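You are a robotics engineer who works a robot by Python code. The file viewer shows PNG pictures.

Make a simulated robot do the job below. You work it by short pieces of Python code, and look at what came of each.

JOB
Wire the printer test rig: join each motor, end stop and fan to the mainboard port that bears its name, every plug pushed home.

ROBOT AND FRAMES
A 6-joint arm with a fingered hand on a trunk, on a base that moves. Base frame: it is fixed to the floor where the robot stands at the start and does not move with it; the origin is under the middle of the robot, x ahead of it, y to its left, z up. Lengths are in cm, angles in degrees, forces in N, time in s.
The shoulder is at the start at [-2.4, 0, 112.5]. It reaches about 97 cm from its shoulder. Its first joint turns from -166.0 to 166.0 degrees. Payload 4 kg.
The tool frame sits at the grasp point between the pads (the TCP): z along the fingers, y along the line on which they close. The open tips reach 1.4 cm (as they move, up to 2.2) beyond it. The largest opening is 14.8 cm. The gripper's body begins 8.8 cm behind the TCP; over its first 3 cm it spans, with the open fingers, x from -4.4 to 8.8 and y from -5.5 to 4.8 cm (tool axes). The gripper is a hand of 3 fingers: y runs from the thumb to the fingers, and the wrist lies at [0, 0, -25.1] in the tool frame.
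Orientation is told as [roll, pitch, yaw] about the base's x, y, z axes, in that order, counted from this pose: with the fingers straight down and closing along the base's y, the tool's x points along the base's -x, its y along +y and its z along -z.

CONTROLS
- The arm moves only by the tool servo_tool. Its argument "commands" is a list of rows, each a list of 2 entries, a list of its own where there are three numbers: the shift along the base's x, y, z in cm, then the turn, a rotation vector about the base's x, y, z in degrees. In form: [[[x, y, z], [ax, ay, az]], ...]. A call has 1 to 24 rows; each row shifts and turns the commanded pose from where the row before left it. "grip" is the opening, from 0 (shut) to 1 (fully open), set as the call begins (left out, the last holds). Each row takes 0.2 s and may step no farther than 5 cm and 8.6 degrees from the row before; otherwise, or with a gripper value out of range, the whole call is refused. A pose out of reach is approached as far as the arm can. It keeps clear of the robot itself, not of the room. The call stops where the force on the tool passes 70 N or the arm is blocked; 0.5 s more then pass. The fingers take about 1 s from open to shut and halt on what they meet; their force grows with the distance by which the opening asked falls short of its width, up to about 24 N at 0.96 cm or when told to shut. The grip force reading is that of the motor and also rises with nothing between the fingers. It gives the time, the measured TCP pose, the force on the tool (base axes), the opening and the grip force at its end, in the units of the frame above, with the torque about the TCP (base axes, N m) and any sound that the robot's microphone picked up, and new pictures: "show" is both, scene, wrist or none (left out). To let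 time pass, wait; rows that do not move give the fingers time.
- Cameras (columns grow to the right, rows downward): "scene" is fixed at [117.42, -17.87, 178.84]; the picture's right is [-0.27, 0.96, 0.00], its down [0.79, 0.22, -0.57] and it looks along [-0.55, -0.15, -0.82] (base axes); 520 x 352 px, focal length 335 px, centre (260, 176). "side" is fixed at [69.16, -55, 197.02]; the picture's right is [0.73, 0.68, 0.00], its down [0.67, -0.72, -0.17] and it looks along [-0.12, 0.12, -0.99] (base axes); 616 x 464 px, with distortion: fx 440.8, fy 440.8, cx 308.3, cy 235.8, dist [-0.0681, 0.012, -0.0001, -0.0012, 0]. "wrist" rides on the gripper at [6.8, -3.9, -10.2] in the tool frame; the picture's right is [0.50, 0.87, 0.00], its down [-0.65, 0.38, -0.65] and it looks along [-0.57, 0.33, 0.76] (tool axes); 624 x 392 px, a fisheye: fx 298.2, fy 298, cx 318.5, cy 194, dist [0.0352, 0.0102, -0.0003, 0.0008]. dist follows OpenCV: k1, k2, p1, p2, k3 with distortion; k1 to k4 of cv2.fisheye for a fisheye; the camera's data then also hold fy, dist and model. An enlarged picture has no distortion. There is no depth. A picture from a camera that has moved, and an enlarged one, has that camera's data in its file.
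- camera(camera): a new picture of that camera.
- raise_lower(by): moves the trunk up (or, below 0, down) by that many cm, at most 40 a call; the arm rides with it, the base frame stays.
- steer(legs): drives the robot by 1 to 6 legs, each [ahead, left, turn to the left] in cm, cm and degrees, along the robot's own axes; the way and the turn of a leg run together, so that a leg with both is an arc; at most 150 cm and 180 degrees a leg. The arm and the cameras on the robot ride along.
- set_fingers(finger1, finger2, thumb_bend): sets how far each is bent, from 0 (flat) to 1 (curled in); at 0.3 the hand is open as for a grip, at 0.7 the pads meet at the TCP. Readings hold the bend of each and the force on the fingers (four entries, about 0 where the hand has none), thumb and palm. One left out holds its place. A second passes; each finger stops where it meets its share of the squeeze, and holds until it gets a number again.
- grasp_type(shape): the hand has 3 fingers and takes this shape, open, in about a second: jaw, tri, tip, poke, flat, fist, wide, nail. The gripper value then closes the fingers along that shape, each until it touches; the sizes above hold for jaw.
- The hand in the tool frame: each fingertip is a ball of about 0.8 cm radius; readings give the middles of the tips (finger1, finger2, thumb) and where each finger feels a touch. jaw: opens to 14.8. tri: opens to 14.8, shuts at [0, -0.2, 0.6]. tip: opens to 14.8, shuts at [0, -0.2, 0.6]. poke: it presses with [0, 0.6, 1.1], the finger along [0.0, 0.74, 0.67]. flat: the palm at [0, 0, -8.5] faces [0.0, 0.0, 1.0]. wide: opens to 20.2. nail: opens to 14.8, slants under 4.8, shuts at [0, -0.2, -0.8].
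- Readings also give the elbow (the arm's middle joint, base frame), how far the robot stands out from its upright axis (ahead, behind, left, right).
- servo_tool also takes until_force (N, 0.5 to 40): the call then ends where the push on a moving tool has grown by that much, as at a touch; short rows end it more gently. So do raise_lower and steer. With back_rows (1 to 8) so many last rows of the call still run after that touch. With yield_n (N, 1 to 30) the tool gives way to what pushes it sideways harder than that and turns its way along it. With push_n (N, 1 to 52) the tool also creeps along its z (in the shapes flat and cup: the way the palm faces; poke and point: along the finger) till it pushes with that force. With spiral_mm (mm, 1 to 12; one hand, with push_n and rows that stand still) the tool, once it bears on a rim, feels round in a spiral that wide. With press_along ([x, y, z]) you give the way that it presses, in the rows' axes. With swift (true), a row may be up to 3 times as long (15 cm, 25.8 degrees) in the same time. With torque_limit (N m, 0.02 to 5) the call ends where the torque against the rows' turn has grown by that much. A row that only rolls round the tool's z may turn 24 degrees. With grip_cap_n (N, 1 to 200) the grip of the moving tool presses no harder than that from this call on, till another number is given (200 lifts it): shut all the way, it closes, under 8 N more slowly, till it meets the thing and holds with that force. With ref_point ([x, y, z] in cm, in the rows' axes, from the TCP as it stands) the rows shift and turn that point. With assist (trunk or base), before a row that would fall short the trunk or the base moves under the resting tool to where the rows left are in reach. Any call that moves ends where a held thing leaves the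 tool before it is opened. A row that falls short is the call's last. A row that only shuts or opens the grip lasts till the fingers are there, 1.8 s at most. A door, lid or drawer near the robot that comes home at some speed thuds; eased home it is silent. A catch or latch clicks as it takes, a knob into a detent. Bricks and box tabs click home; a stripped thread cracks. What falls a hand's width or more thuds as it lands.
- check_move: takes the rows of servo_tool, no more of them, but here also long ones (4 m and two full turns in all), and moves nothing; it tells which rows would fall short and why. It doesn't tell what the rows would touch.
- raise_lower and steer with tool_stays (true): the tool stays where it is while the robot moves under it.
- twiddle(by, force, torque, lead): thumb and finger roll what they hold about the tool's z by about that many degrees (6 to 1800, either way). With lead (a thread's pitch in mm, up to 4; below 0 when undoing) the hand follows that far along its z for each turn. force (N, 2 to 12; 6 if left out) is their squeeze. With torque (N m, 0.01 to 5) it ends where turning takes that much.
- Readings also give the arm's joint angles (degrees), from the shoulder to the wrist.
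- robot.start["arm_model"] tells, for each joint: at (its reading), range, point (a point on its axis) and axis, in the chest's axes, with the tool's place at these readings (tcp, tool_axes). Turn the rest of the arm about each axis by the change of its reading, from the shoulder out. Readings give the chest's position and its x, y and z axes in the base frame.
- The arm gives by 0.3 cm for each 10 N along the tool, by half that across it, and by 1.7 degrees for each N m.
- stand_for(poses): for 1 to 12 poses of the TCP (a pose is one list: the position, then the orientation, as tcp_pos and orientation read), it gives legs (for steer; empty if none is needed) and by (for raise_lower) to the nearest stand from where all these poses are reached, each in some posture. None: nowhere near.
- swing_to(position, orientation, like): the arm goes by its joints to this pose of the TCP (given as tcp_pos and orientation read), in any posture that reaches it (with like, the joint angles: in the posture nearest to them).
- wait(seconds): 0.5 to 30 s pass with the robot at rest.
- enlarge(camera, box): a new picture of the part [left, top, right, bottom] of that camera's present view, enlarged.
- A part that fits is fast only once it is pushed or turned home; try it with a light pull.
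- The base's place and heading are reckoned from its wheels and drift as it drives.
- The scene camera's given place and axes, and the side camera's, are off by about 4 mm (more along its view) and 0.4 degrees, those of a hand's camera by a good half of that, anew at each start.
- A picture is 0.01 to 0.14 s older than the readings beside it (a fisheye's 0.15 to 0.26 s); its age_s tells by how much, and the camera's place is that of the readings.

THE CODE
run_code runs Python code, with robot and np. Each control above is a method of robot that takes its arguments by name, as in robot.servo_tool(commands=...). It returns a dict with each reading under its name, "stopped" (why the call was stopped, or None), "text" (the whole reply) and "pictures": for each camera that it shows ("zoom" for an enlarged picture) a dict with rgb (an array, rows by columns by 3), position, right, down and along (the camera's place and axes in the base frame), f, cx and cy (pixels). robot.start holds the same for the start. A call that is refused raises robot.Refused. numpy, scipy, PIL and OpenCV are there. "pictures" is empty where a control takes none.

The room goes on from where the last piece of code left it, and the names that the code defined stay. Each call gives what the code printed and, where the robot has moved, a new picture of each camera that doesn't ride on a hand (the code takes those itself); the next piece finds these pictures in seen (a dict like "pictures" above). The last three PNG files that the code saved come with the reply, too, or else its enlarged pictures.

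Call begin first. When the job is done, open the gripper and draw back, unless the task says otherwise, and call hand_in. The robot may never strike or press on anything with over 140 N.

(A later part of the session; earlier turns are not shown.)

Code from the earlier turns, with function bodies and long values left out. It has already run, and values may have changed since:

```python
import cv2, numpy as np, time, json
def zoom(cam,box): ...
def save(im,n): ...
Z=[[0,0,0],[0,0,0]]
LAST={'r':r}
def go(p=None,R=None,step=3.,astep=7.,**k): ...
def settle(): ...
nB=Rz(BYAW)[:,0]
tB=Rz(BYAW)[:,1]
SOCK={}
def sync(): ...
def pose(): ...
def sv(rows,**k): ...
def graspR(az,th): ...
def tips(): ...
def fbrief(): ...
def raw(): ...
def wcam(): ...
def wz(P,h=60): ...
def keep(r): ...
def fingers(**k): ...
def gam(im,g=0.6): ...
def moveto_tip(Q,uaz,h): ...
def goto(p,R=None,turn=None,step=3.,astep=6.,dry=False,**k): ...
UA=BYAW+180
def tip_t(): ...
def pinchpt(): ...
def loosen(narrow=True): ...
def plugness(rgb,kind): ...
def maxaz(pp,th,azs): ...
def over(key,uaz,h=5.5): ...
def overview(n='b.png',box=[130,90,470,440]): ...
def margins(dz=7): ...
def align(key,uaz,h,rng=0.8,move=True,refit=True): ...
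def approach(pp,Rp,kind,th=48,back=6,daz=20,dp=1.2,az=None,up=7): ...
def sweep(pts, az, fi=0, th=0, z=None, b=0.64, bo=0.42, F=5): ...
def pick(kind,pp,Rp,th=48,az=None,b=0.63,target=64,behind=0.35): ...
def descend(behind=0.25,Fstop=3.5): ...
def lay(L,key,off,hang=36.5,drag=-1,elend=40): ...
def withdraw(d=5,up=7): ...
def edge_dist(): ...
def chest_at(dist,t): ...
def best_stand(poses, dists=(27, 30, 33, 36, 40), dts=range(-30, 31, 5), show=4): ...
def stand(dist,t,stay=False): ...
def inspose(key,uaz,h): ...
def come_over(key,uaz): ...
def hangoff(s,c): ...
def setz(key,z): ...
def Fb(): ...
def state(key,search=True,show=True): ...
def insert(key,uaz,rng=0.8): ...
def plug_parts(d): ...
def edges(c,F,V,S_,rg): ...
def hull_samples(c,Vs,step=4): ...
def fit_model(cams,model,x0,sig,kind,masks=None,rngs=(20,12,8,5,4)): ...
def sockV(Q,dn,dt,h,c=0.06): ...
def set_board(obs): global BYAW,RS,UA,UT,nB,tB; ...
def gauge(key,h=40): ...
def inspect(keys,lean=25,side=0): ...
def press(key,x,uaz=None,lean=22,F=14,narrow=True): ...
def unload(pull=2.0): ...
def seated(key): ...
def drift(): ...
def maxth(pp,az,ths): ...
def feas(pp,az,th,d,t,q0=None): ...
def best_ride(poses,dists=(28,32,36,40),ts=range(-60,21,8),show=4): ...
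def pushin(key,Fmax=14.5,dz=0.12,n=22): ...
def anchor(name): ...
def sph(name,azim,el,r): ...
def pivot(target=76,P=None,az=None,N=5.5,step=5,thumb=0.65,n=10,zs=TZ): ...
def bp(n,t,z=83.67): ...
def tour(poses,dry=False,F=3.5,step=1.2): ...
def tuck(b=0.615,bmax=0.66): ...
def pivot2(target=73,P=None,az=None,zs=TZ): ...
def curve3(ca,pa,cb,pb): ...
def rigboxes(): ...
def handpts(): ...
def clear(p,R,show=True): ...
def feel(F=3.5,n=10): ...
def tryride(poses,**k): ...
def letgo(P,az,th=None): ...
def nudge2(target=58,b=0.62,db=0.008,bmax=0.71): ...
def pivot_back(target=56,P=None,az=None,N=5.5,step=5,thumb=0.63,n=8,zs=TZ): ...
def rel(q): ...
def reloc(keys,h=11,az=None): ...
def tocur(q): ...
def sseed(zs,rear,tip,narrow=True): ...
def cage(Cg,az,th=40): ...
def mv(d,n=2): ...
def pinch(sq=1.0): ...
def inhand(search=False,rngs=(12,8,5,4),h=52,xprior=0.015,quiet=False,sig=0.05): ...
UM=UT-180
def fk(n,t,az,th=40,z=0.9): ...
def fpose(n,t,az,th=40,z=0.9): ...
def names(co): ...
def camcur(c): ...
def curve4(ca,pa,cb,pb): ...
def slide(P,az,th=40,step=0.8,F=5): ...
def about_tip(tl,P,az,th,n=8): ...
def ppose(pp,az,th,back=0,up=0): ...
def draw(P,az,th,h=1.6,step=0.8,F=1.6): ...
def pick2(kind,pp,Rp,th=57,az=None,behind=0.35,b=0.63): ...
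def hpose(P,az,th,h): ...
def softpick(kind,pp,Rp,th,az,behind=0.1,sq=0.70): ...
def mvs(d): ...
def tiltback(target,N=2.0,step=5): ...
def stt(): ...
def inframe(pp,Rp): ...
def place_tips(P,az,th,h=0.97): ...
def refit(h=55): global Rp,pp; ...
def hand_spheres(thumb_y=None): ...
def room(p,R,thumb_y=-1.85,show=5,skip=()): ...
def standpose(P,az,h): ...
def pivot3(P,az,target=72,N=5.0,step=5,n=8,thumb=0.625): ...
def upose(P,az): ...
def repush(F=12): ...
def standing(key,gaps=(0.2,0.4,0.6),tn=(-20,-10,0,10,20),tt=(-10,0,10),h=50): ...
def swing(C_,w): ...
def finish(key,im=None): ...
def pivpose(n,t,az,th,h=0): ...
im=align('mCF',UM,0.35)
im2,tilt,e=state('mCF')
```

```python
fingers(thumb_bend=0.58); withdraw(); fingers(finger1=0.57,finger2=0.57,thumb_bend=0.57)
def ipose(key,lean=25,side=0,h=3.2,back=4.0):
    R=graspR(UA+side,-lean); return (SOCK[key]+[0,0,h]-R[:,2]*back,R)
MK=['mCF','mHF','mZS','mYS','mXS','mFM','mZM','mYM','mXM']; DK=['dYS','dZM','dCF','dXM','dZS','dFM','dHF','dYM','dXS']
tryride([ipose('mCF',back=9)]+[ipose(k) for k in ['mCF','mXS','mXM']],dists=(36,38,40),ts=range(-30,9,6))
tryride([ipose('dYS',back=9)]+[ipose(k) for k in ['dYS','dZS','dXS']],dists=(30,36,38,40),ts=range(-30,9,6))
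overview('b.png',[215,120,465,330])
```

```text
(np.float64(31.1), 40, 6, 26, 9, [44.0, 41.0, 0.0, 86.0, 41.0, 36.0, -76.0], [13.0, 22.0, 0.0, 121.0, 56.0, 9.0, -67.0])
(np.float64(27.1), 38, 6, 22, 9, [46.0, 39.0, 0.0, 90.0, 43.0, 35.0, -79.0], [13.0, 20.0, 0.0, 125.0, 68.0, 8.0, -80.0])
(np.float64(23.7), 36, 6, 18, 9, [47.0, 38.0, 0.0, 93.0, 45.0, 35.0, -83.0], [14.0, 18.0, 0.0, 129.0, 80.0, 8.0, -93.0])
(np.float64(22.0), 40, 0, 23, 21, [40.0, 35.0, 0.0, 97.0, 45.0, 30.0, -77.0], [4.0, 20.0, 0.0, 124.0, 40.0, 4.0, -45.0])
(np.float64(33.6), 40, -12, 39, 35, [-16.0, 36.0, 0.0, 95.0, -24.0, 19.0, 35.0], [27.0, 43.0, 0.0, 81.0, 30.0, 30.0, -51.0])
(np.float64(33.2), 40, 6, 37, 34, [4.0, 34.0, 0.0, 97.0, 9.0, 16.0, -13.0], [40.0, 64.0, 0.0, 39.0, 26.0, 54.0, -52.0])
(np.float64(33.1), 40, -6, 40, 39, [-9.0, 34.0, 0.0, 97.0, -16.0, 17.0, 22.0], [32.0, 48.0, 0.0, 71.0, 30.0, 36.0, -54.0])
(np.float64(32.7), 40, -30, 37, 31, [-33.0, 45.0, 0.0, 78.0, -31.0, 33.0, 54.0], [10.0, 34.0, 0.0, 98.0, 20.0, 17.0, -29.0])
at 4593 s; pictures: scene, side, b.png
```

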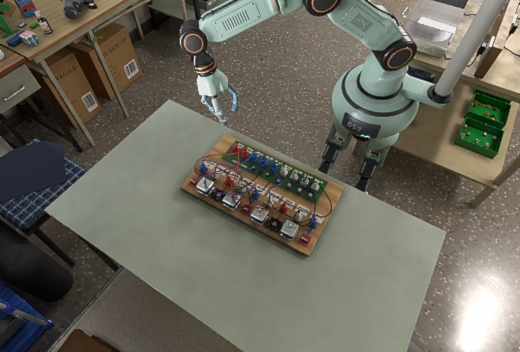

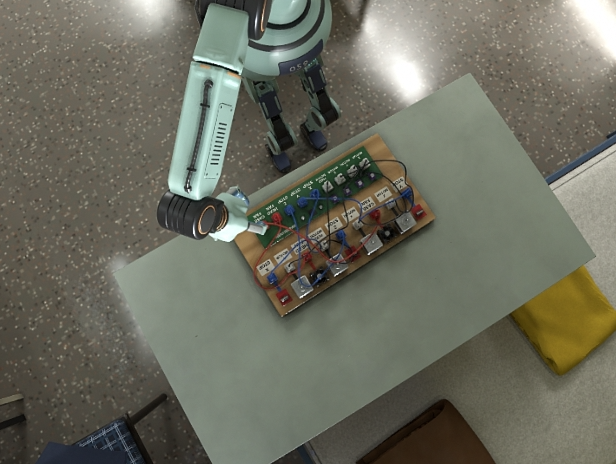

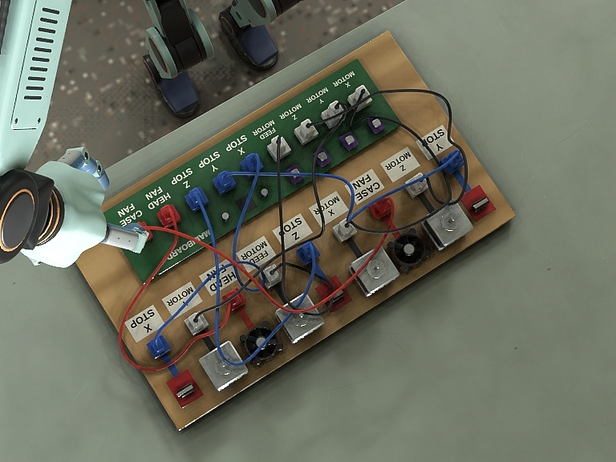

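```python
goto(pose()[0]+[0,0,4],until_force=3)
stand(40,6); sync()
def inspect2(keys,lean=25,side=0,h=3.2,back=4.0,lift=3.0,name='a.png'):
    ims=[]
    for key in keys:
        p,R=ipose(key,lean,side,h,back)
        goto(p-R[:,2]*lift,R,until_force=3); goto(p,R,step=1.0,until_force=2.5); settle(); x,im=gauge(key); ims.append(im); print('   F',Fb(),LAST['r'].get('touch'))
        if np.hypot(x[0],x[1])<1 and abs(x[3])<0.15:
            for k in SOCK: SOCK[k]=SOCK[k]+0.5*np.array([x[0],x[1],0])
        goto(p-R[:,2]*lift,R,step=1.5,until_force=3)
    while len(ims)%3: ims.append(ims[0]*0)
    save(cv2.resize(np.vstack([np.hstack(ims[i:i+3]) for i in range(0,len(ims),3)]),None,fx=0.8,fy=0.8,interpolation=cv2.INTER_AREA),name)
goto(*ipose('mCF',back=12),until_force=3)
inspect2(MK[:6],name='a.png'); inspect2(MK[6:],name='b.png')
```

```text
base [8.73, 3.63, -18.9] None
stand [40.2  5.9]
mCF gap -0.00 tilt -0.6 0.5 shift [-0.09 -0.13 -0.07] [(307, 320)] 0.008
   F [-0.14 -0.14 -0.38] None
mHF gap 0.02 tilt -0.9 0.8 shift [ 0.   -0.06 -0.02] [(316, 325)] 0.008
   F [-0.02 -0.11  0.1 ] None
mZS gap -0.03 tilt 1.4 0.0 shift [ 0.25 -0.08 -0.2 ] [(315, 319)] 0.008
   F [-0.26 -0.    0.16] None
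mYS gap -0.04 tilt 2.8 -0.0 shift [ 0.18 -0.01 -0.16] [(313, 323)] 0.008
   F [-0.06 -0.22  0.4 ] None
mXS gap -0.05 tilt 0.8 -0.0 shift [ 0.17 -0.05 -0.13] [(309, 319)] 0.008
   F [ 0.13 -0.31 -0.5 ] None
mFM gap 0.28 tilt -3.6 -2.5 shift [ 0.13 -0.08 -0.15] [(325, 334)] 0.007
   F [-0.03  0.1   0.01] None
mZM gap 0.05 tilt -0.9 0.8 shift [ 0.26 -0.04 -0.08] [(303, 319)] 0.007
   F [ 0.59 -0.04  0.06] None
mYM gap 0.15 tilt -2.2 4.4 shift [ 0.26 -0.   -0.1 ] [(310, 320)] 0.007
   F [ 0.33 -0.22 -0.32] None
mXM gap 0.05 tilt -1.7 1.0 shift [ 0.28 -0.04 -0.19] [(319, 320)] 0.007
   F [-0.4   0.14 -0.55] None
at 4653 s; pictures: scene, side, a.png, b.png
```

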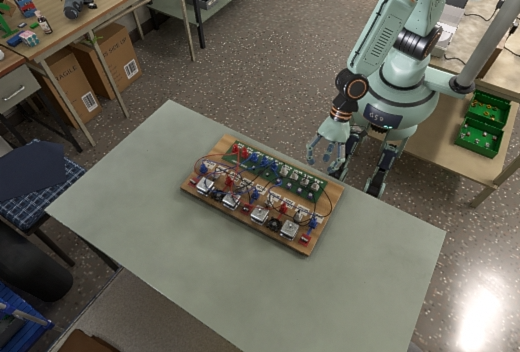

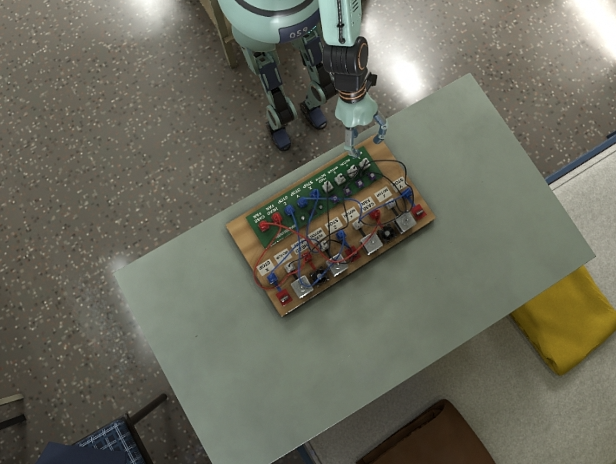

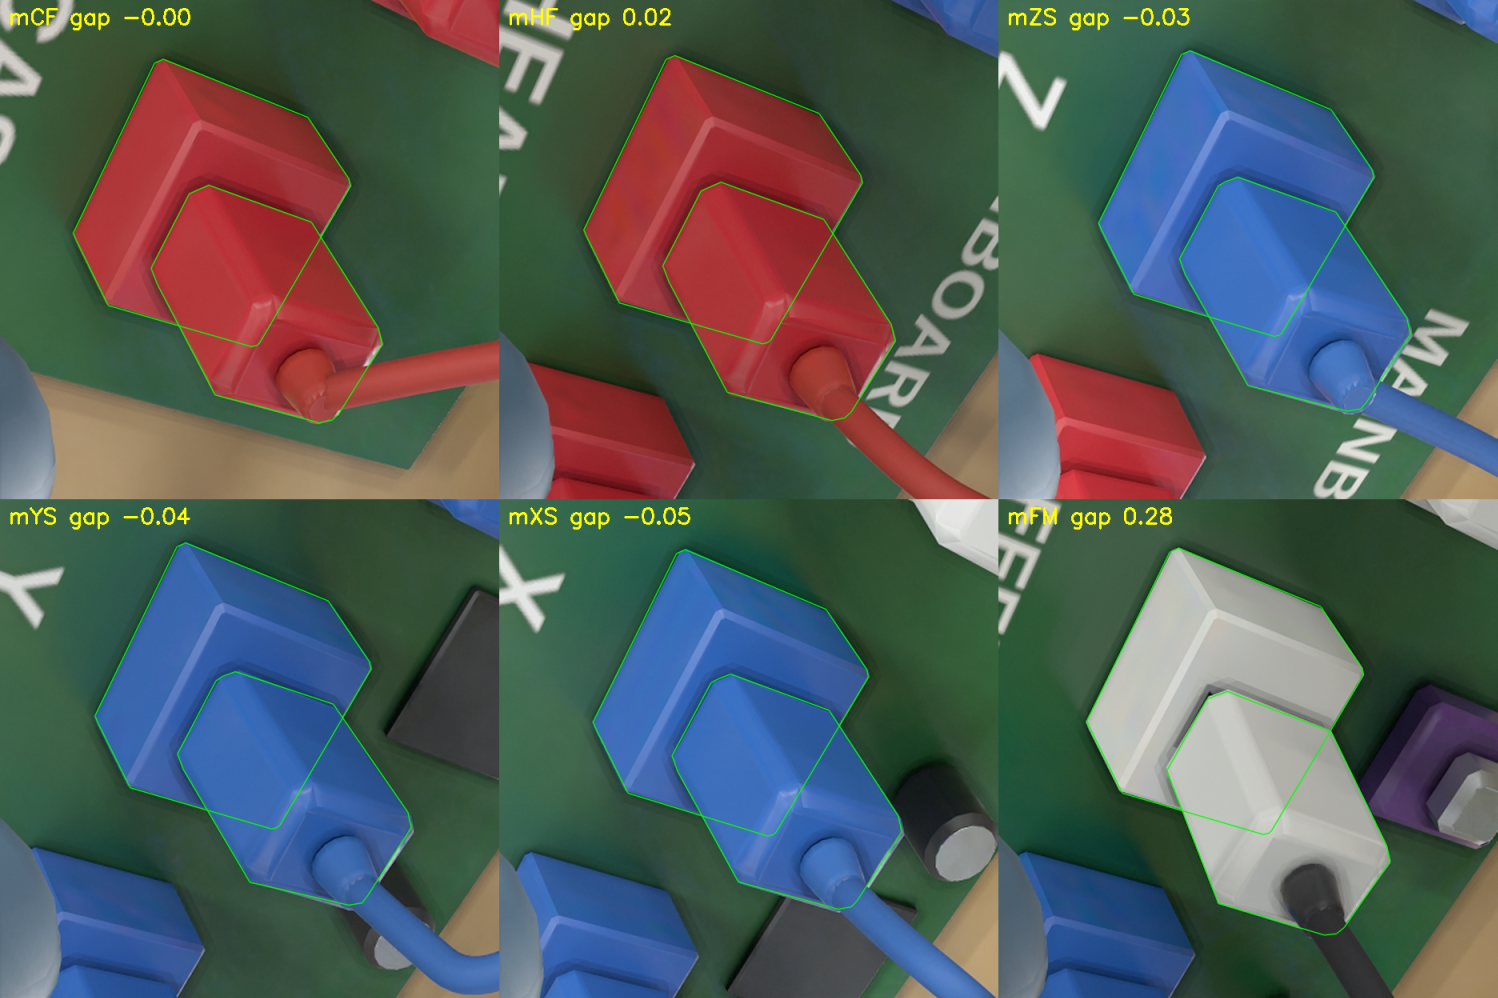

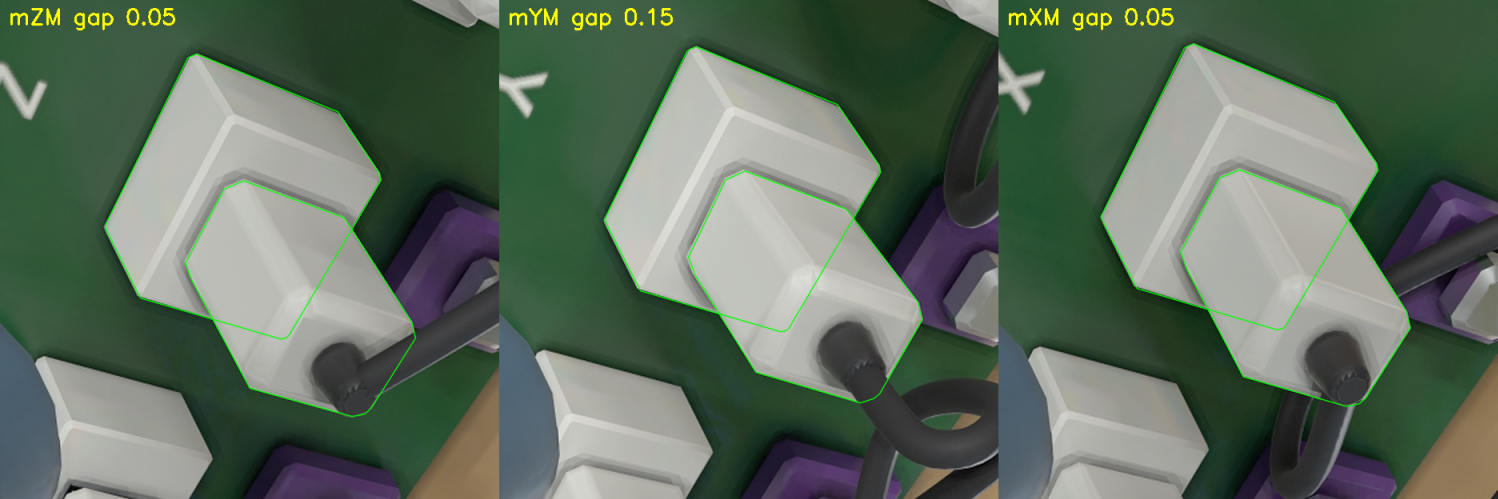

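```python
for b in (0.63,0.645,0.66,0.675,0.69):
    fingers(finger1=b,finger2=b); fingers(finger1=b,finger2=b); fbrief()
save(cv2.resize(wcam()['rgb'],(1248,784)),'a.png')
```

```text
bend [0.63, 0.63, 0.56] tips [[1.89, 0.92, 0.58], [-1.75, 1.05, 0.59], [-0.02, -3.45, 0.6]] ff [0.0, 0.0, 0.0, 0.1, 0.0, 0.0] touch None F [0.0, -0.3, 0.3]
bend [0.64, 0.64, 0.56] tips [[1.75, 0.92, 0.62], [-1.64, 0.91, 0.63], [-0.02, -3.45, 0.6]] ff [0.1, 0.1, 0.0, 0.1, 0.1, 0.0] touch None F [0.3, -0.4, 0.3]
bend [0.66, 0.66, 0.56] tips [[1.3, 0.8, 0.67], [-1.37, 0.82, 0.67], [-0.02, -3.45, 0.6]] ff [0.0, 0.0, 0.1, 0.1, 0.0, 0.0] touch None F [0.5, -0.7, -0.2]
bend [0.67, 0.67, 0.56] tips [[1.15, 0.79, 0.59], [-1.23, 0.79, 0.65], [-0.02, -3.45, 0.6]] ff [0.0, 0.0, 0.1, 0.0, 0.0, 0.1] touch None F [1.1, 0.0, -0.4]
bend [0.69, 0.69, 0.56] tips [[0.86, 0.46, 0.61], [-0.96, 0.62, 0.6], [-0.02, -3.45, 0.6]] ff [0.1, 0.0, 0.0, 0.1, 0.0, 0.1] touch None F [-0.3, -0.3, -0.3]
at 4662 s; pictures: scene, side, a.png
```

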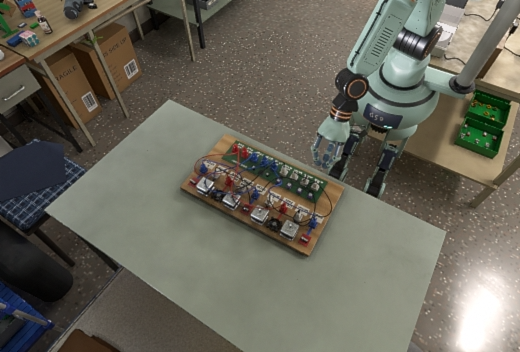

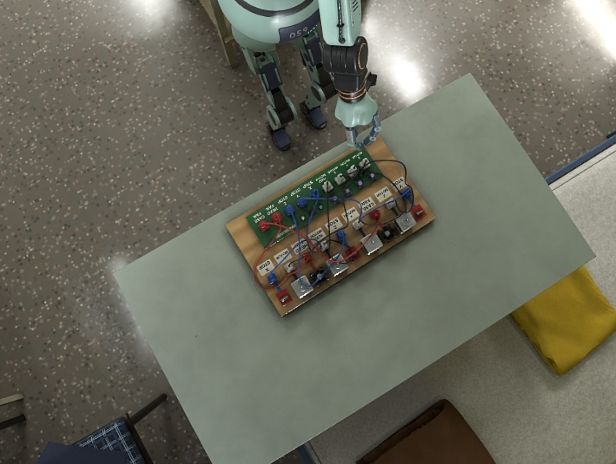

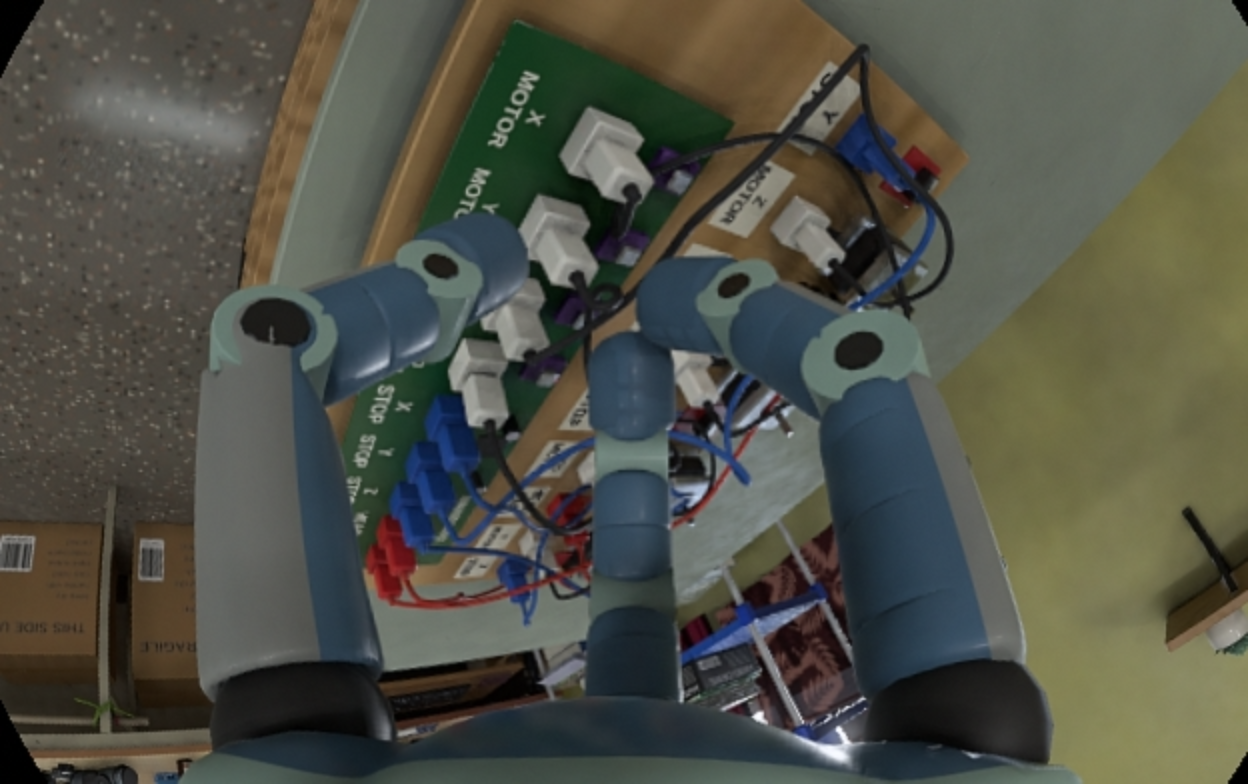

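```python
def press2(key,lean=22,F=13,hp=2.45,b=0.648,side=0):
    fingers(finger1=0.58,finger2=0.58,thumb_bend=0.57)
    p,R=ipose(key,lean,side); goto(p-R[:,2]*3,R,until_force=3); goto(p,R,step=1.0,until_force=2.5); settle(); x,im0=gauge(key)
    q=SOCK[key]+[x[0],x[1],0]; g=max(x[3],0); top=q+[0,0,hp+g]+np.radians(1)*2.8*(x[4]*nB+x[5]*tB)*0.5
    fingers(finger1=b,finger2=b,thumb_bend=0.585); fingers(finger1=b,finger2=b,thumb_bend=0.585)
    tg=top-R@np.array([pinchpt()[0],0.45,0.55]); goto(tg-R[:,2]*2,R,step=1.0,until_force=2.5); goto(tg,R,step=0.4,until_force=2.5); settle(); print('down',Fb(),LAST['r'].get('touch'))
    im1=gam(wz(q+[0,0,1.2],50)['rgb'],0.8)
    fingers(finger1=0.675,finger2=0.675); fingers(finger1=0.74,finger2=0.74); fingers(finger1=1,finger2=1); settle(); fbrief(); print(Fb())
    z0=raw()[0][2]; log=[]
    for i in range(10):
        f=Fb(); c=np.clip(0.03*(f[0]*nB+f[1]*tB),-0.05,0.05)
        r=mv(c+[0,0,-0.11]); log.append('%.2f:%.1f(%.1f,%.1f)'%(raw()[0][2]-z0,Fb()[2],Fb()[0],Fb()[1]))
        if Fb()[2]>F: break
    print(' '.join(log)); fbrief(); im2=gam(wz(q+[0,0,1.2],50)['rgb'],0.8)
    for i in range(8):
        if Fb()[2]<5.5: break
        mv(np.array([0,0,0.12]))
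    sync(); fingers(finger1=0.665,finger2=0.665); fingers(finger1=b,finger2=b); fbrief()
    R=pose()[1]; go(pose()[0]-R[:,2]*2.0,step=0.6); goto(*ipose(key,lean,side),step=1.0,until_force=2.5); fingers(finger1=0.58,finger2=0.58,thumb_bend=0.57); settle(); x,im3=gauge(key)
    save(np.vstack([np.hstack([im0,im1]),np.hstack([im2,im3])]),'a.png'); goto(pose()[0]-R[:,2]*3,until_force=3); return x
press2('mFM')
```

```text
mFM gap 0.28 tilt -3.3 -2.7 shift [-0.15  0.02 -0.14] [(317, 327)] 0.008
!! stopped in row 5: the force on the tool changed by as much as was asked; the commanded pose now lies on the row's line, as far along as the tool got [] [0.3, 0.2, 2.2]
Traceback (most recent call last):
  File "code408", line 21, in <module>
    press2('mFM')
    ~~~~~~^^^^^^^
  File "code408", line 6, in press2
    tg=top-R@np.array([pinchpt()[0],0.45,0.55]); goto(tg-R[:,2]*2,R,step=1.0,until_force=2.5); goto(tg,R,step=0.4,until_force=2.5); settle(); print('down',Fb(),LAST['r'].get('touch'))
                                                                                               ~~~~^^^^^^^^^^^^^^^^^^^^^^^^^^^^^^^
  File "code50", line 44, in goto
    if r['stopped']: raise Halt(r['stopped'])
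                     ^^^^^^^^^^^^^^^^^^^^^^^^
Halt: stopped in row 5: the force on the tool changed by as much as was asked; the commanded pose now lies on the row's line, as far along as the tool got
at 4675 s; pictures: scene, side, 6372_zoom.png
```

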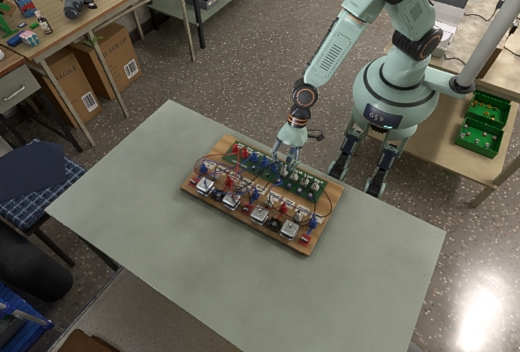

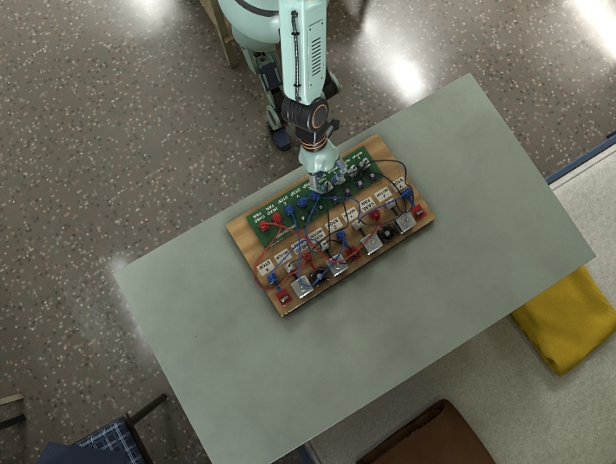

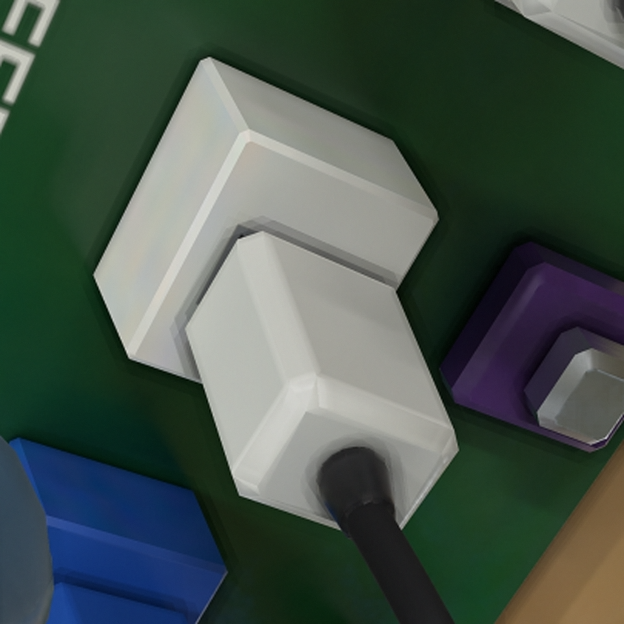

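```python
settle(); fbrief(); print(Fb()); T=tips()-SOCK['mFM']; print(np.c_[T@nB,T@tB,T[:,2]].round(2))
save(np.hstack([gam(wz(SOCK['mFM']+[0,0,1.5],60)['rgb'],0.8),cv2.resize(wcam()['rgb'],(993,624))]),'a.png')
```

```text
bend [0.64, 0.64, 0.58] tips [[1.58, 0.95, 0.66], [-1.56, 1.09, 0.63], [0.03, -2.96, 0.64]] ff [0.0, 0.0, 0.1, 0.0, 0.0, 0.0] touch None F [0.5, 0.1, 1.5]
[0.73 0.84 1.81]
[[ 0.16  1.62  3.31]
 [ 0.29 -1.52  3.39]
 [-3.46  0.06  1.85]]
at 4675 s; pictures: scene, side, a.png
```

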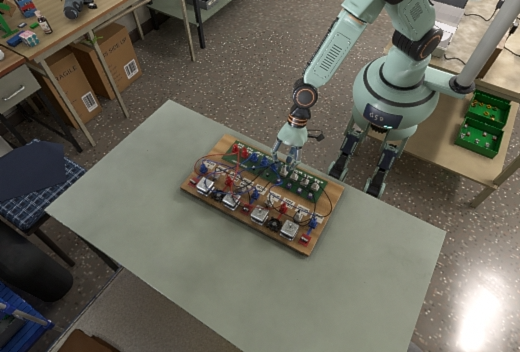

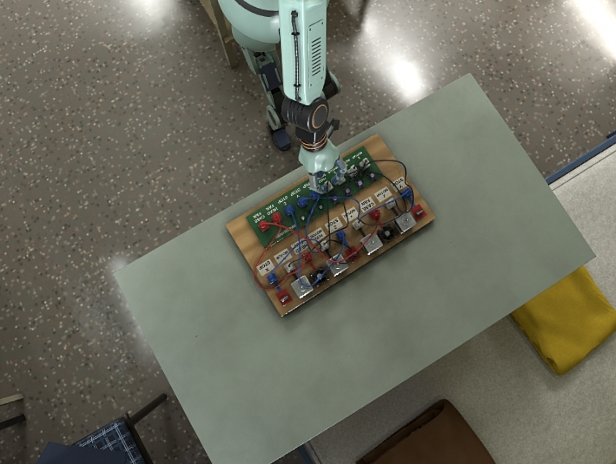

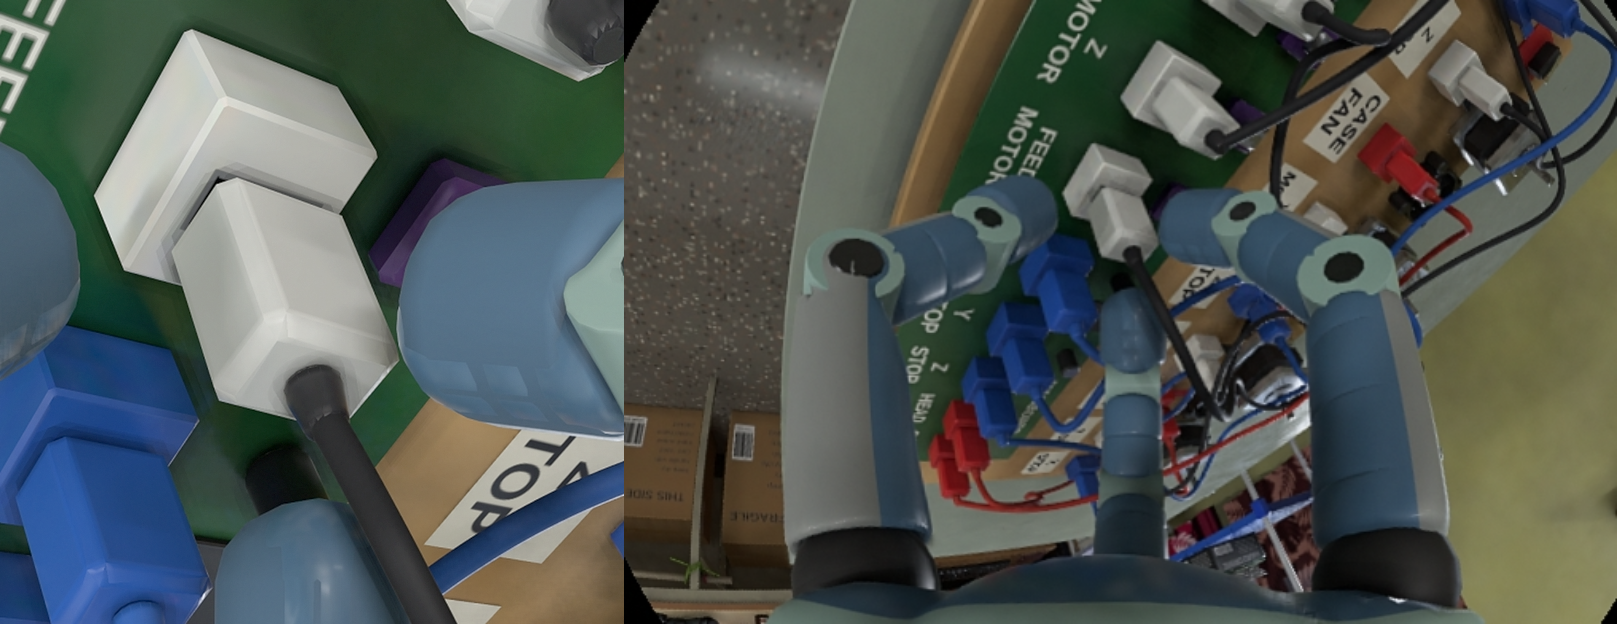

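```python
for i in range(2):
    r=keep(robot.wait(seconds=0.8)); print(r['text'][:900])
save(zoom('scene',[260,100,350,200])['rgb'],'a.png')
```

```text
clock: 4675.9
tcp_pos: [50.12, -32.11, 89.36]
orientation: [22.2, -0.1, -107.7]
contact_force: [1.5, 0.3, 1.0]
mean force: [0.76, -0.06, 1.7]
wrist_torque: [-0.04, 0.02, 0.04]
gripper_width: 2.82
finger_force: 0.2
shape: fingers
bend: [0.64, 0.64, 0.58]
finger forces: [0.0, 0.1, 0.1, 0.0, 0.1, 0.1]
fingertips: [[1.58, 0.95, 0.66], [-1.56, 1.09, 0.63], [0.03, -2.96, 0.64]]
joint angles: [25.4, 31.9, 0.0, 108.6, 46.3, 17.7, -68.8]
elbow: [26.79, -12.87, 139.8]
trunk travel left (down, up): [-27.7, 4.0]
robot x, y, heading: [8.7, 3.66, -18.9]
stands out: [53.6, 27.7, 35.9, 26.1]
chest position: [3.84, 5.39, 113.02]
chest axes: [[0.9367, -0.325, -0.1304], [0.3277, 0.9448, -0.0001], [0.1233, -0.0427, 0.9915]]
stops so far: 1
clock: 4676.7
tcp_pos: [50.12, -32.11, 89.36]
orientation: [22.2, -0.1, -107.7]
contact_force: [0.7, -0.5, 1.7]
mean force: [0.77, 0.19, 1.58]
wrist_torque: [-0.06, 0.01, 0.02]
gripper_width: 2.82
finger_force: 0.1
shape: fingers
bend: [0.64, 0.64, 0.58]
finger forces: [0.0, 0.1, 0.0, 0.0, 0.0, 0.0]
fingertips: [[1.58, 0.95, 0.66], [-1.56, 1.09, 0.63], [0.03, -2.96, 0.64]]
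joint angles: [25.4, 31.9, 0.0, 108.6, 46.3, 17.7, -68.8]
elbow: [26.79, -12.87, 139.8]
trunk travel left (down, up): [-27.7, 4.0]
robot x, y, heading: [8.7, 3.66, -18.9]
stands out: [53.6, 27.7, 35.9, 26.1]
chest position: [3.84, 5.39, 113.02]
chest axes: [[0.9367, -0.325, -0.1304], [0.3277, 0.9448, -0.0001], [0.1233, -0.0427, 0.9915]]
stops so far: 1
at 4677 s; pictures: scene, side, a.png
```

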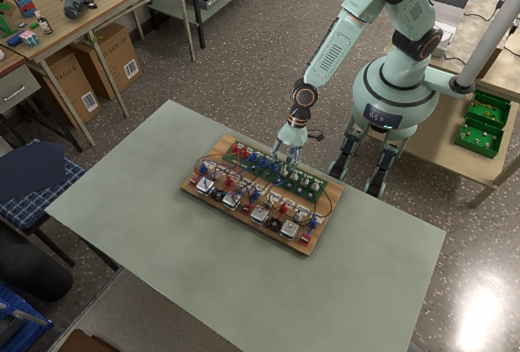

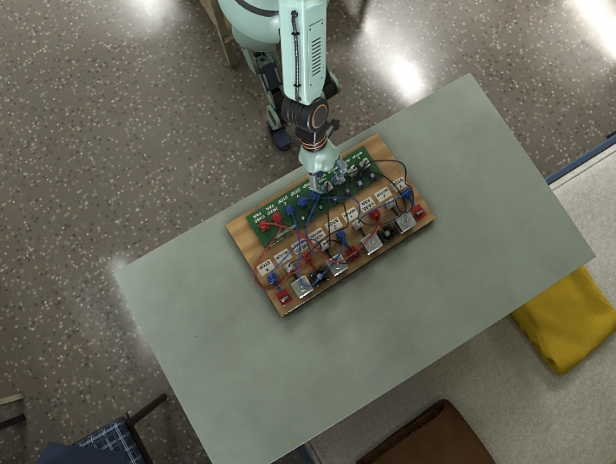

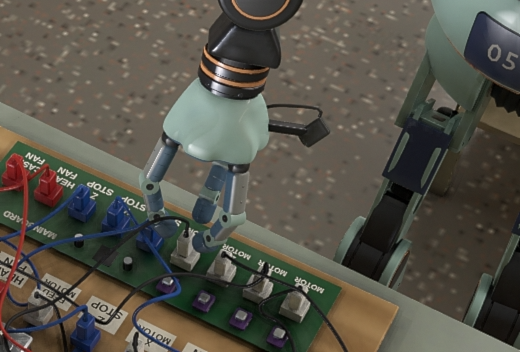

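```python
s0=zoom('scene',[262,145,312,180])['rgb']; w0=zoom('side',[295,165,355,210])['rgb']
R=pose()[1]
for i in range(4):
    mv(-R[:,2]*0.3); print(Fb(),LAST['r']['wrist_torque'])
s1=zoom('scene',[262,145,312,180])['rgb']; w1=zoom('side',[295,165,355,210])['rgb']
save(np.hstack([s0,s1]),'a.png'); save(np.hstack([w0,w1]),'b.png')
```

```text
[-0.23  0.02  0.71] [-0.04, -0.01, 0.0]
[-0.34  0.04  0.18] [-0.02, -0.02, 0.01]
[-0.04  0.02 -0.24] [-0.01, -0.01, 0.03]
[ 0.09 -0.02  0.26] [-0.03, -0.02, 0.02]
at 4680 s; pictures: scene, side, a.png, b.png
```

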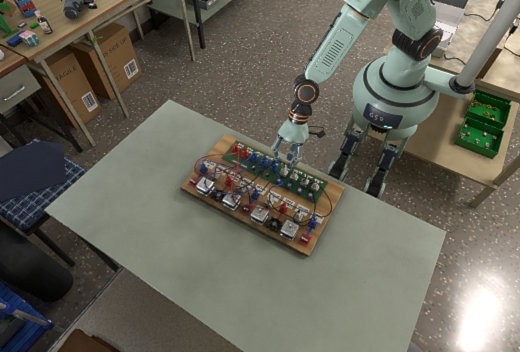

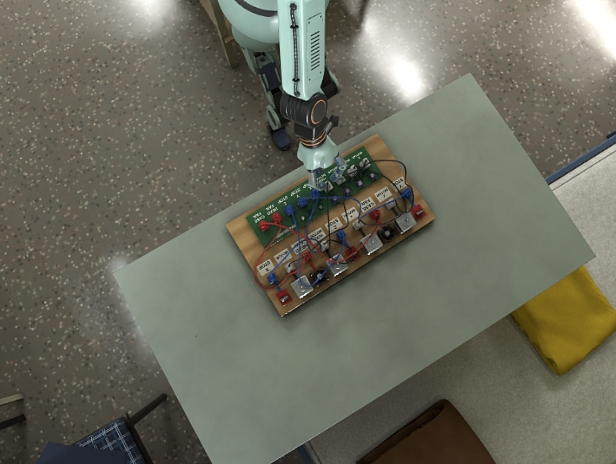

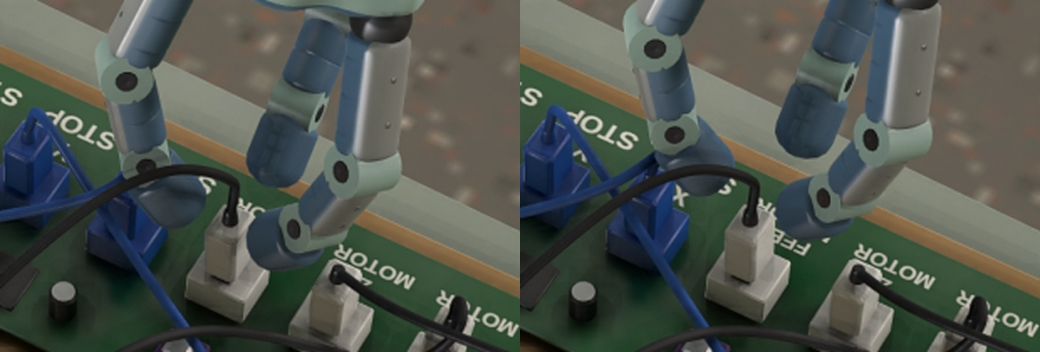

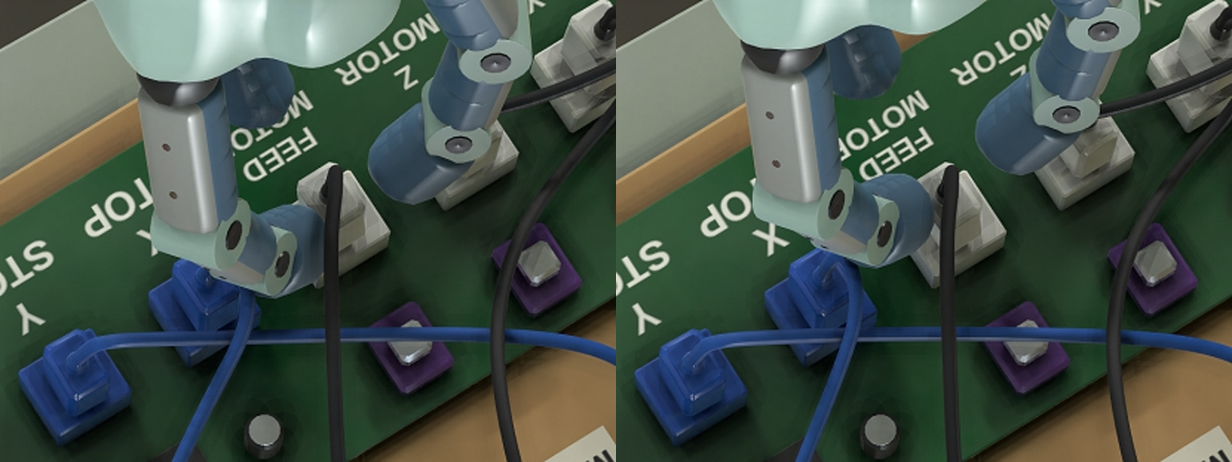

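```python
def press2(key,lean=22,F=13,hp=2.45,b=0.655,side=0):
    R=pose()[1]
    if np.linalg.norm(pose()[0]-SOCK[key])<6.5: go(pose()[0]-R[:,2]*2.5,step=0.7)
    fingers(finger1=0.59,finger2=0.59,thumb_bend=0.57)
    p,R=ipose(key,lean,side,h=3.6); goto(p-R[:,2]*2.5,R,until_force=3); goto(p,R,step=1.0,until_force=2.5); settle(); x,im0=gauge(key)
    q=SOCK[key]+[x[0],x[1],0]; g=max(x[3],0); top=q+[0,0,hp+g]+np.radians(1)*2.8*(x[4]*nB+x[5]*tB)*0.5
    fingers(finger1=b,finger2=b,thumb_bend=0.585); fingers(finger1=b,finger2=b,thumb_bend=0.585)
    tg=top-R@np.array([pinchpt()[0],0.45,0.55]); goto(tg-R[:,2]*2,R,step=1.0,until_force=3); goto(tg,R,step=0.4,until_force=6); settle(); print('down',Fb(),LAST['r'].get('touch')); F0=max(Fb()[2],0)
    im1=gam(wz(q+[0,0,1.2],50)['rgb'],0.8)
    fingers(finger1=0.675,finger2=0.675); fingers(finger1=0.74,finger2=0.74); fingers(finger1=1,finger2=1); settle(); fbrief(); print(Fb())
    z0=raw()[0][2]; log=[]
    for i in range(10):
        f=Fb(); c=np.clip(0.03*(f[0]*nB+f[1]*tB),-0.05,0.05)
        r=mv(c+[0,0,-0.11]); log.append('%.2f:%.1f(%.1f,%.1f)'%(raw()[0][2]-z0,Fb()[2],Fb()[0],Fb()[1]))
        if Fb()[2]>F+min(F0,2): break
    print(' '.join(log)); fbrief(); im2=gam(wz(q+[0,0,1.2],50)['rgb'],0.8)
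    for i in range(8):
        if Fb()[2]<5.5+min(F0,2): break
        mv(np.array([0,0,0.12]))
    sync(); fingers(finger1=0.668,finger2=0.668); fingers(finger1=b-0.005,finger2=b-0.005); fbrief()
    R=pose()[1]; go(pose()[0]-R[:,2]*2.0,step=0.6); goto(*ipose(key,lean,side,h=3.6),step=1.0,until_force=2.5); fingers(finger1=0.59,finger2=0.59,thumb_bend=0.57); settle(); x,im3=gauge(key)
    save(np.vstack([np.hstack([im0,im1]),np.hstack([im2,im3])]),'a.png'); goto(pose()[0]-R[:,2]*3,until_force=3); return x
press2('mFM')
```

```text
mFM gap 0.29 tilt -3.6 -2.4 shift [-0.09  0.1  -0.08] [(315, 324)] 0.008
down [0.8  0.53 1.91] None
bend [0.7, 0.7, 0.58] tips [[0.81, 0.16, 0.53], [-0.92, 0.34, 0.58], [0.0, -2.97, 0.55]] ff [9.6, 10.1, 0.0, 0.1, 0.0, 0.0] touch [[0.48, 0.15, 1.32], [-0.74, 0.28, 1.34], None] F [3.8, 0.4, 5.5]
[2.78 0.6  5.59]
0.00:7.9(3.0,1.4) 0.00:9.6(2.4,1.0) -0.03:11.7(2.1,-0.3) -0.09:13.1(3.0,1.0) -0.20:15.1(3.1,1.3)
bend [0.7, 0.7, 0.58] tips [[0.82, 0.21, 0.52], [-0.87, 0.22, 0.42], [0.0, -2.97, 0.55]] ff [14.1, 15.4, 0.0, 0.0, 0.1, 0.0] touch [[0.6, 0.2, 1.16], [-0.55, 0.19, 1.2], None] F [4.4, 0.1, 13.9]
bend [0.65, 0.65, 0.58] tips [[1.53, 0.83, 0.63], [-1.34, 0.87, 0.62], [0.0, -2.97, 0.55]] ff [0.1, 0.0, 0.0, 0.0, 0.0, 0.0] touch None F [0.4, 1.2, 1.0]
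mFM gap 0.20 tilt -5.4 0.4 shift [-0.05 -0.01 -0.07] [(306, 314)] 0.008
at 4707 s; pictures: scene, side, a.png
```

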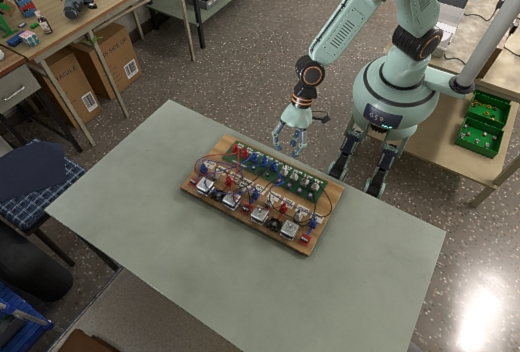

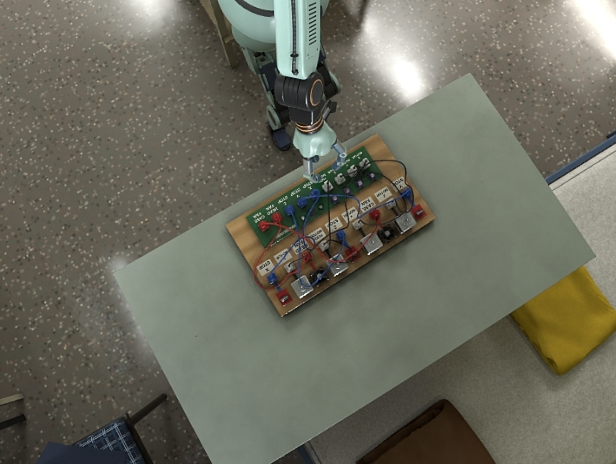

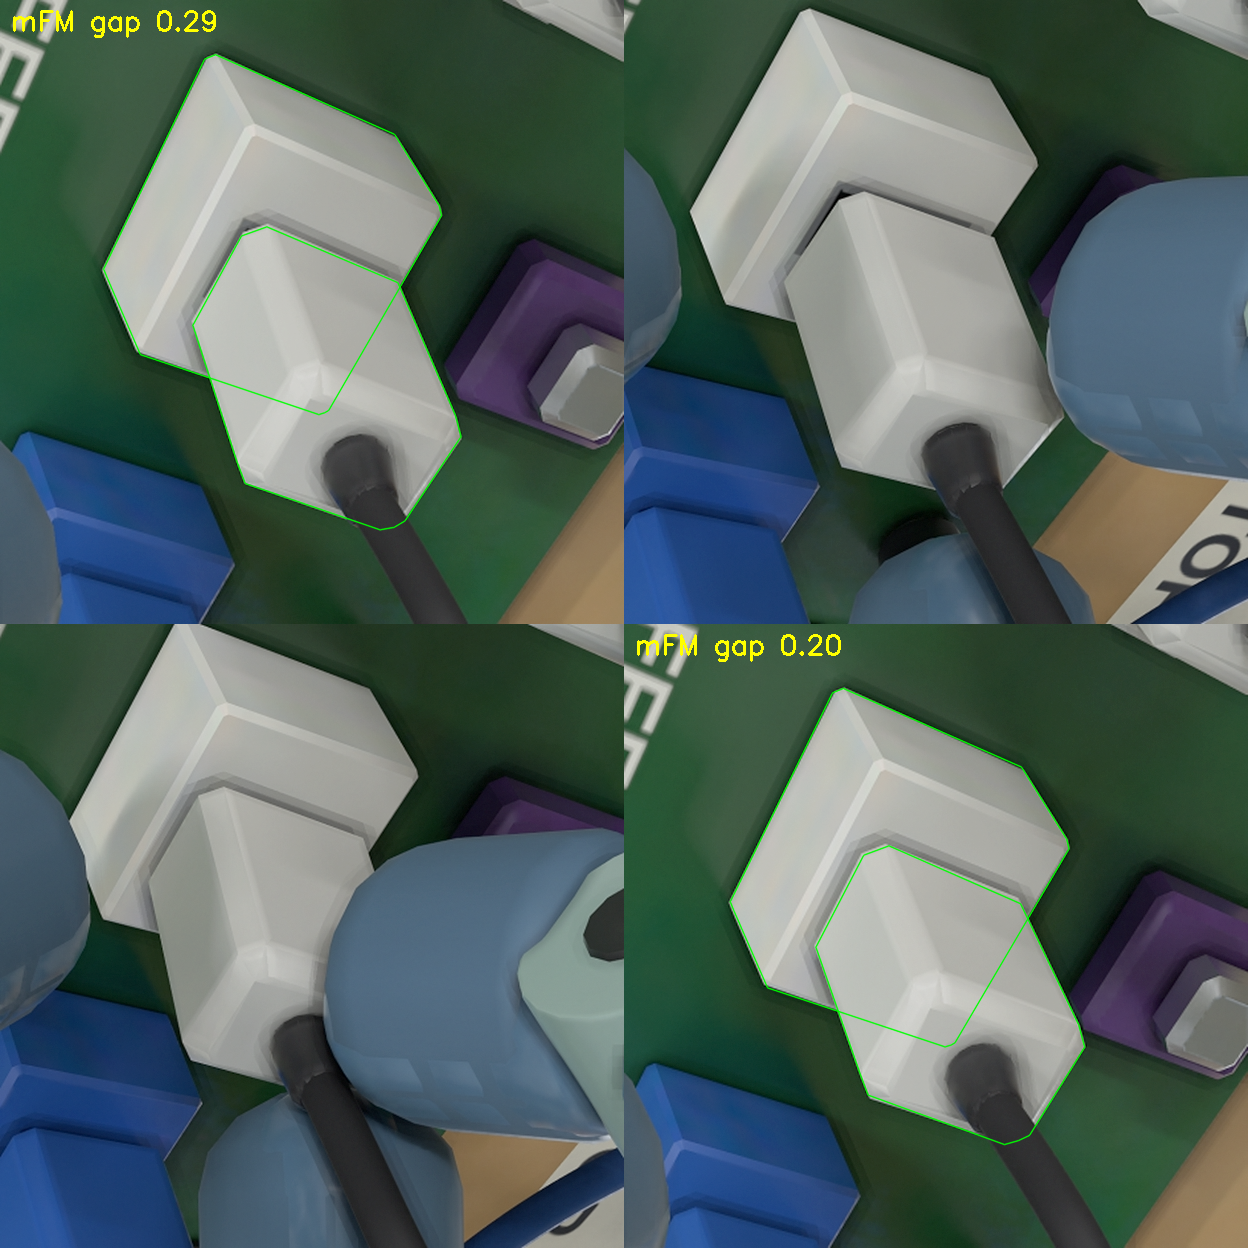

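```python
def grab_top(key,lean=22,hp=2.3,b=0.655,side=0,py=0.1):
    R=pose()[1]
    if np.linalg.norm(pose()[0]-SOCK[key])<6.5: go(pose()[0]-R[:,2]*2.5,step=0.7)
    fingers(finger1=0.59,finger2=0.59,thumb_bend=0.57)
    p,R=ipose(key,lean,side,h=3.6); goto(p-R[:,2]*2.5,R,until_force=3); goto(p,R,step=1.0,until_force=2.5); settle(); x,im0=gauge(key)
    q=SOCK[key]+[x[0],x[1],0]; g=max(x[3],0); top=q+[0,0,hp+g]
    fingers(finger1=b,finger2=b,thumb_bend=0.585); fingers(finger1=b,finger2=b,thumb_bend=0.585)
    tg=top-R@np.array([pinchpt()[0],py,0.55]); goto(tg-R[:,2]*2,R,step=1.0,until_force=3); goto(tg,R,step=0.4,until_force=6); settle(); print('down',Fb(),LAST['r'].get('touch'))
    fingers(finger1=0.675,finger2=0.675); fingers(finger1=0.74,finger2=0.74); fingers(finger1=1,finger2=1); settle(); fbrief(); print(Fb()); return q
def bear(F=14,n=14,fn=0,ft=0):
    z0=raw()[0][2]; log=[]; ok=0
    for i in range(n):
        f=Fb(); c=np.clip(0.03*((f[0]-fn)*nB+(f[1]-ft)*tB),-0.1,0.1)
        r=mv(c+[0,0,np.clip(0.03*(f[2]-F),-0.11,0.05)],n=3); log.append('%.2f:%.1f(%.1f,%.1f)'%(raw()[0][2]-z0,Fb()[2],Fb()[0],Fb()[1]))
        ok+=Fb()[2]>F-1.2
        if ok>=3: break
    print(' '.join(log)); fbrief()
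def let_top(key,b=0.65,lean=22,side=0,F=5):
    for i in range(10):
        f=Fb()
        if f[2]<F: break
        mv(np.clip(0.03*(f[0]*nB+f[1]*tB),-0.06,0.06)+[0,0,0.1])
    print('letting go at',Fb()); sync(); fingers(finger1=0.668,finger2=0.668); fingers(finger1=b,finger2=b); fbrief()
    R=pose()[1]; go(pose()[0]-R[:,2]*2.0,step=0.6); goto(*ipose(key,lean,side,h=3.6),step=1.0,until_force=2.5); fingers(finger1=0.59,finger2=0.59,thumb_bend=0.57); settle(); return gauge(key)
q=grab_top('mFM'); im1=gam(wz(q+[0,0,1.2],50)['rgb'],0.8)
bear(14); im2=gam(wz(q+[0,0,1.2],50)['rgb'],0.8); x,im3=gauge('mFM')
save(cv2.resize(np.hstack([im1,im2,im3]),None,fx=0.8,fy=0.8,interpolation=cv2.INTER_AREA),'a.png'); save(zoom('scene',[262,145,312,180])['rgb'],'b.png')
```

```text
mFM gap 0.19 tilt -5.3 0.4 shift [-0.05  0.03 -0.06] [(300, 309)] 0.008
down [0.39 0.48 1.52] None
bend [0.71, 0.71, 0.58] tips [[0.78, 0.16, 0.33], [-0.81, 0.14, 0.45], [-0.04, -3.04, 0.59]] ff [11.3, 9.3, 0.0, 0.0, 0.0, 0.0] touch [[0.66, 0.08, 1.23], [-0.56, 0.08, 1.18], None] F [5.1, -0.4, 6.1]
[4.06 0.98 5.36]
-0.03:7.2(2.4,1.1) -0.12:10.7(2.8,1.4) -0.15:10.8(3.0,-0.0) -0.12:10.9(3.1,0.4) -0.20:12.6(2.9,-0.7) -0.21:13.7(1.8,0.9) -0.23:13.6(1.4,-0.3) -0.13:13.7(0.7,-0.3)
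bend [0.71, 0.71, 0.58] tips [[0.79, 0.07, 0.32], [-0.73, 0.13, 0.29], [-0.04, -3.04, 0.59]] ff [13.8, 15.1, 0.0, 0.0, 0.0, 0.0] touch [[0.62, -0.1, 1.01], [-0.51, -0.11, 0.97], None] F [1.0, 0.2, 13.1]
mFM gap 0.00 tilt -1.1 0.4 shift [-0.18  0.1  -0.08] [(190, 422)] 0.006
at 4726 s; pictures: scene, side, a.png, b.png
```

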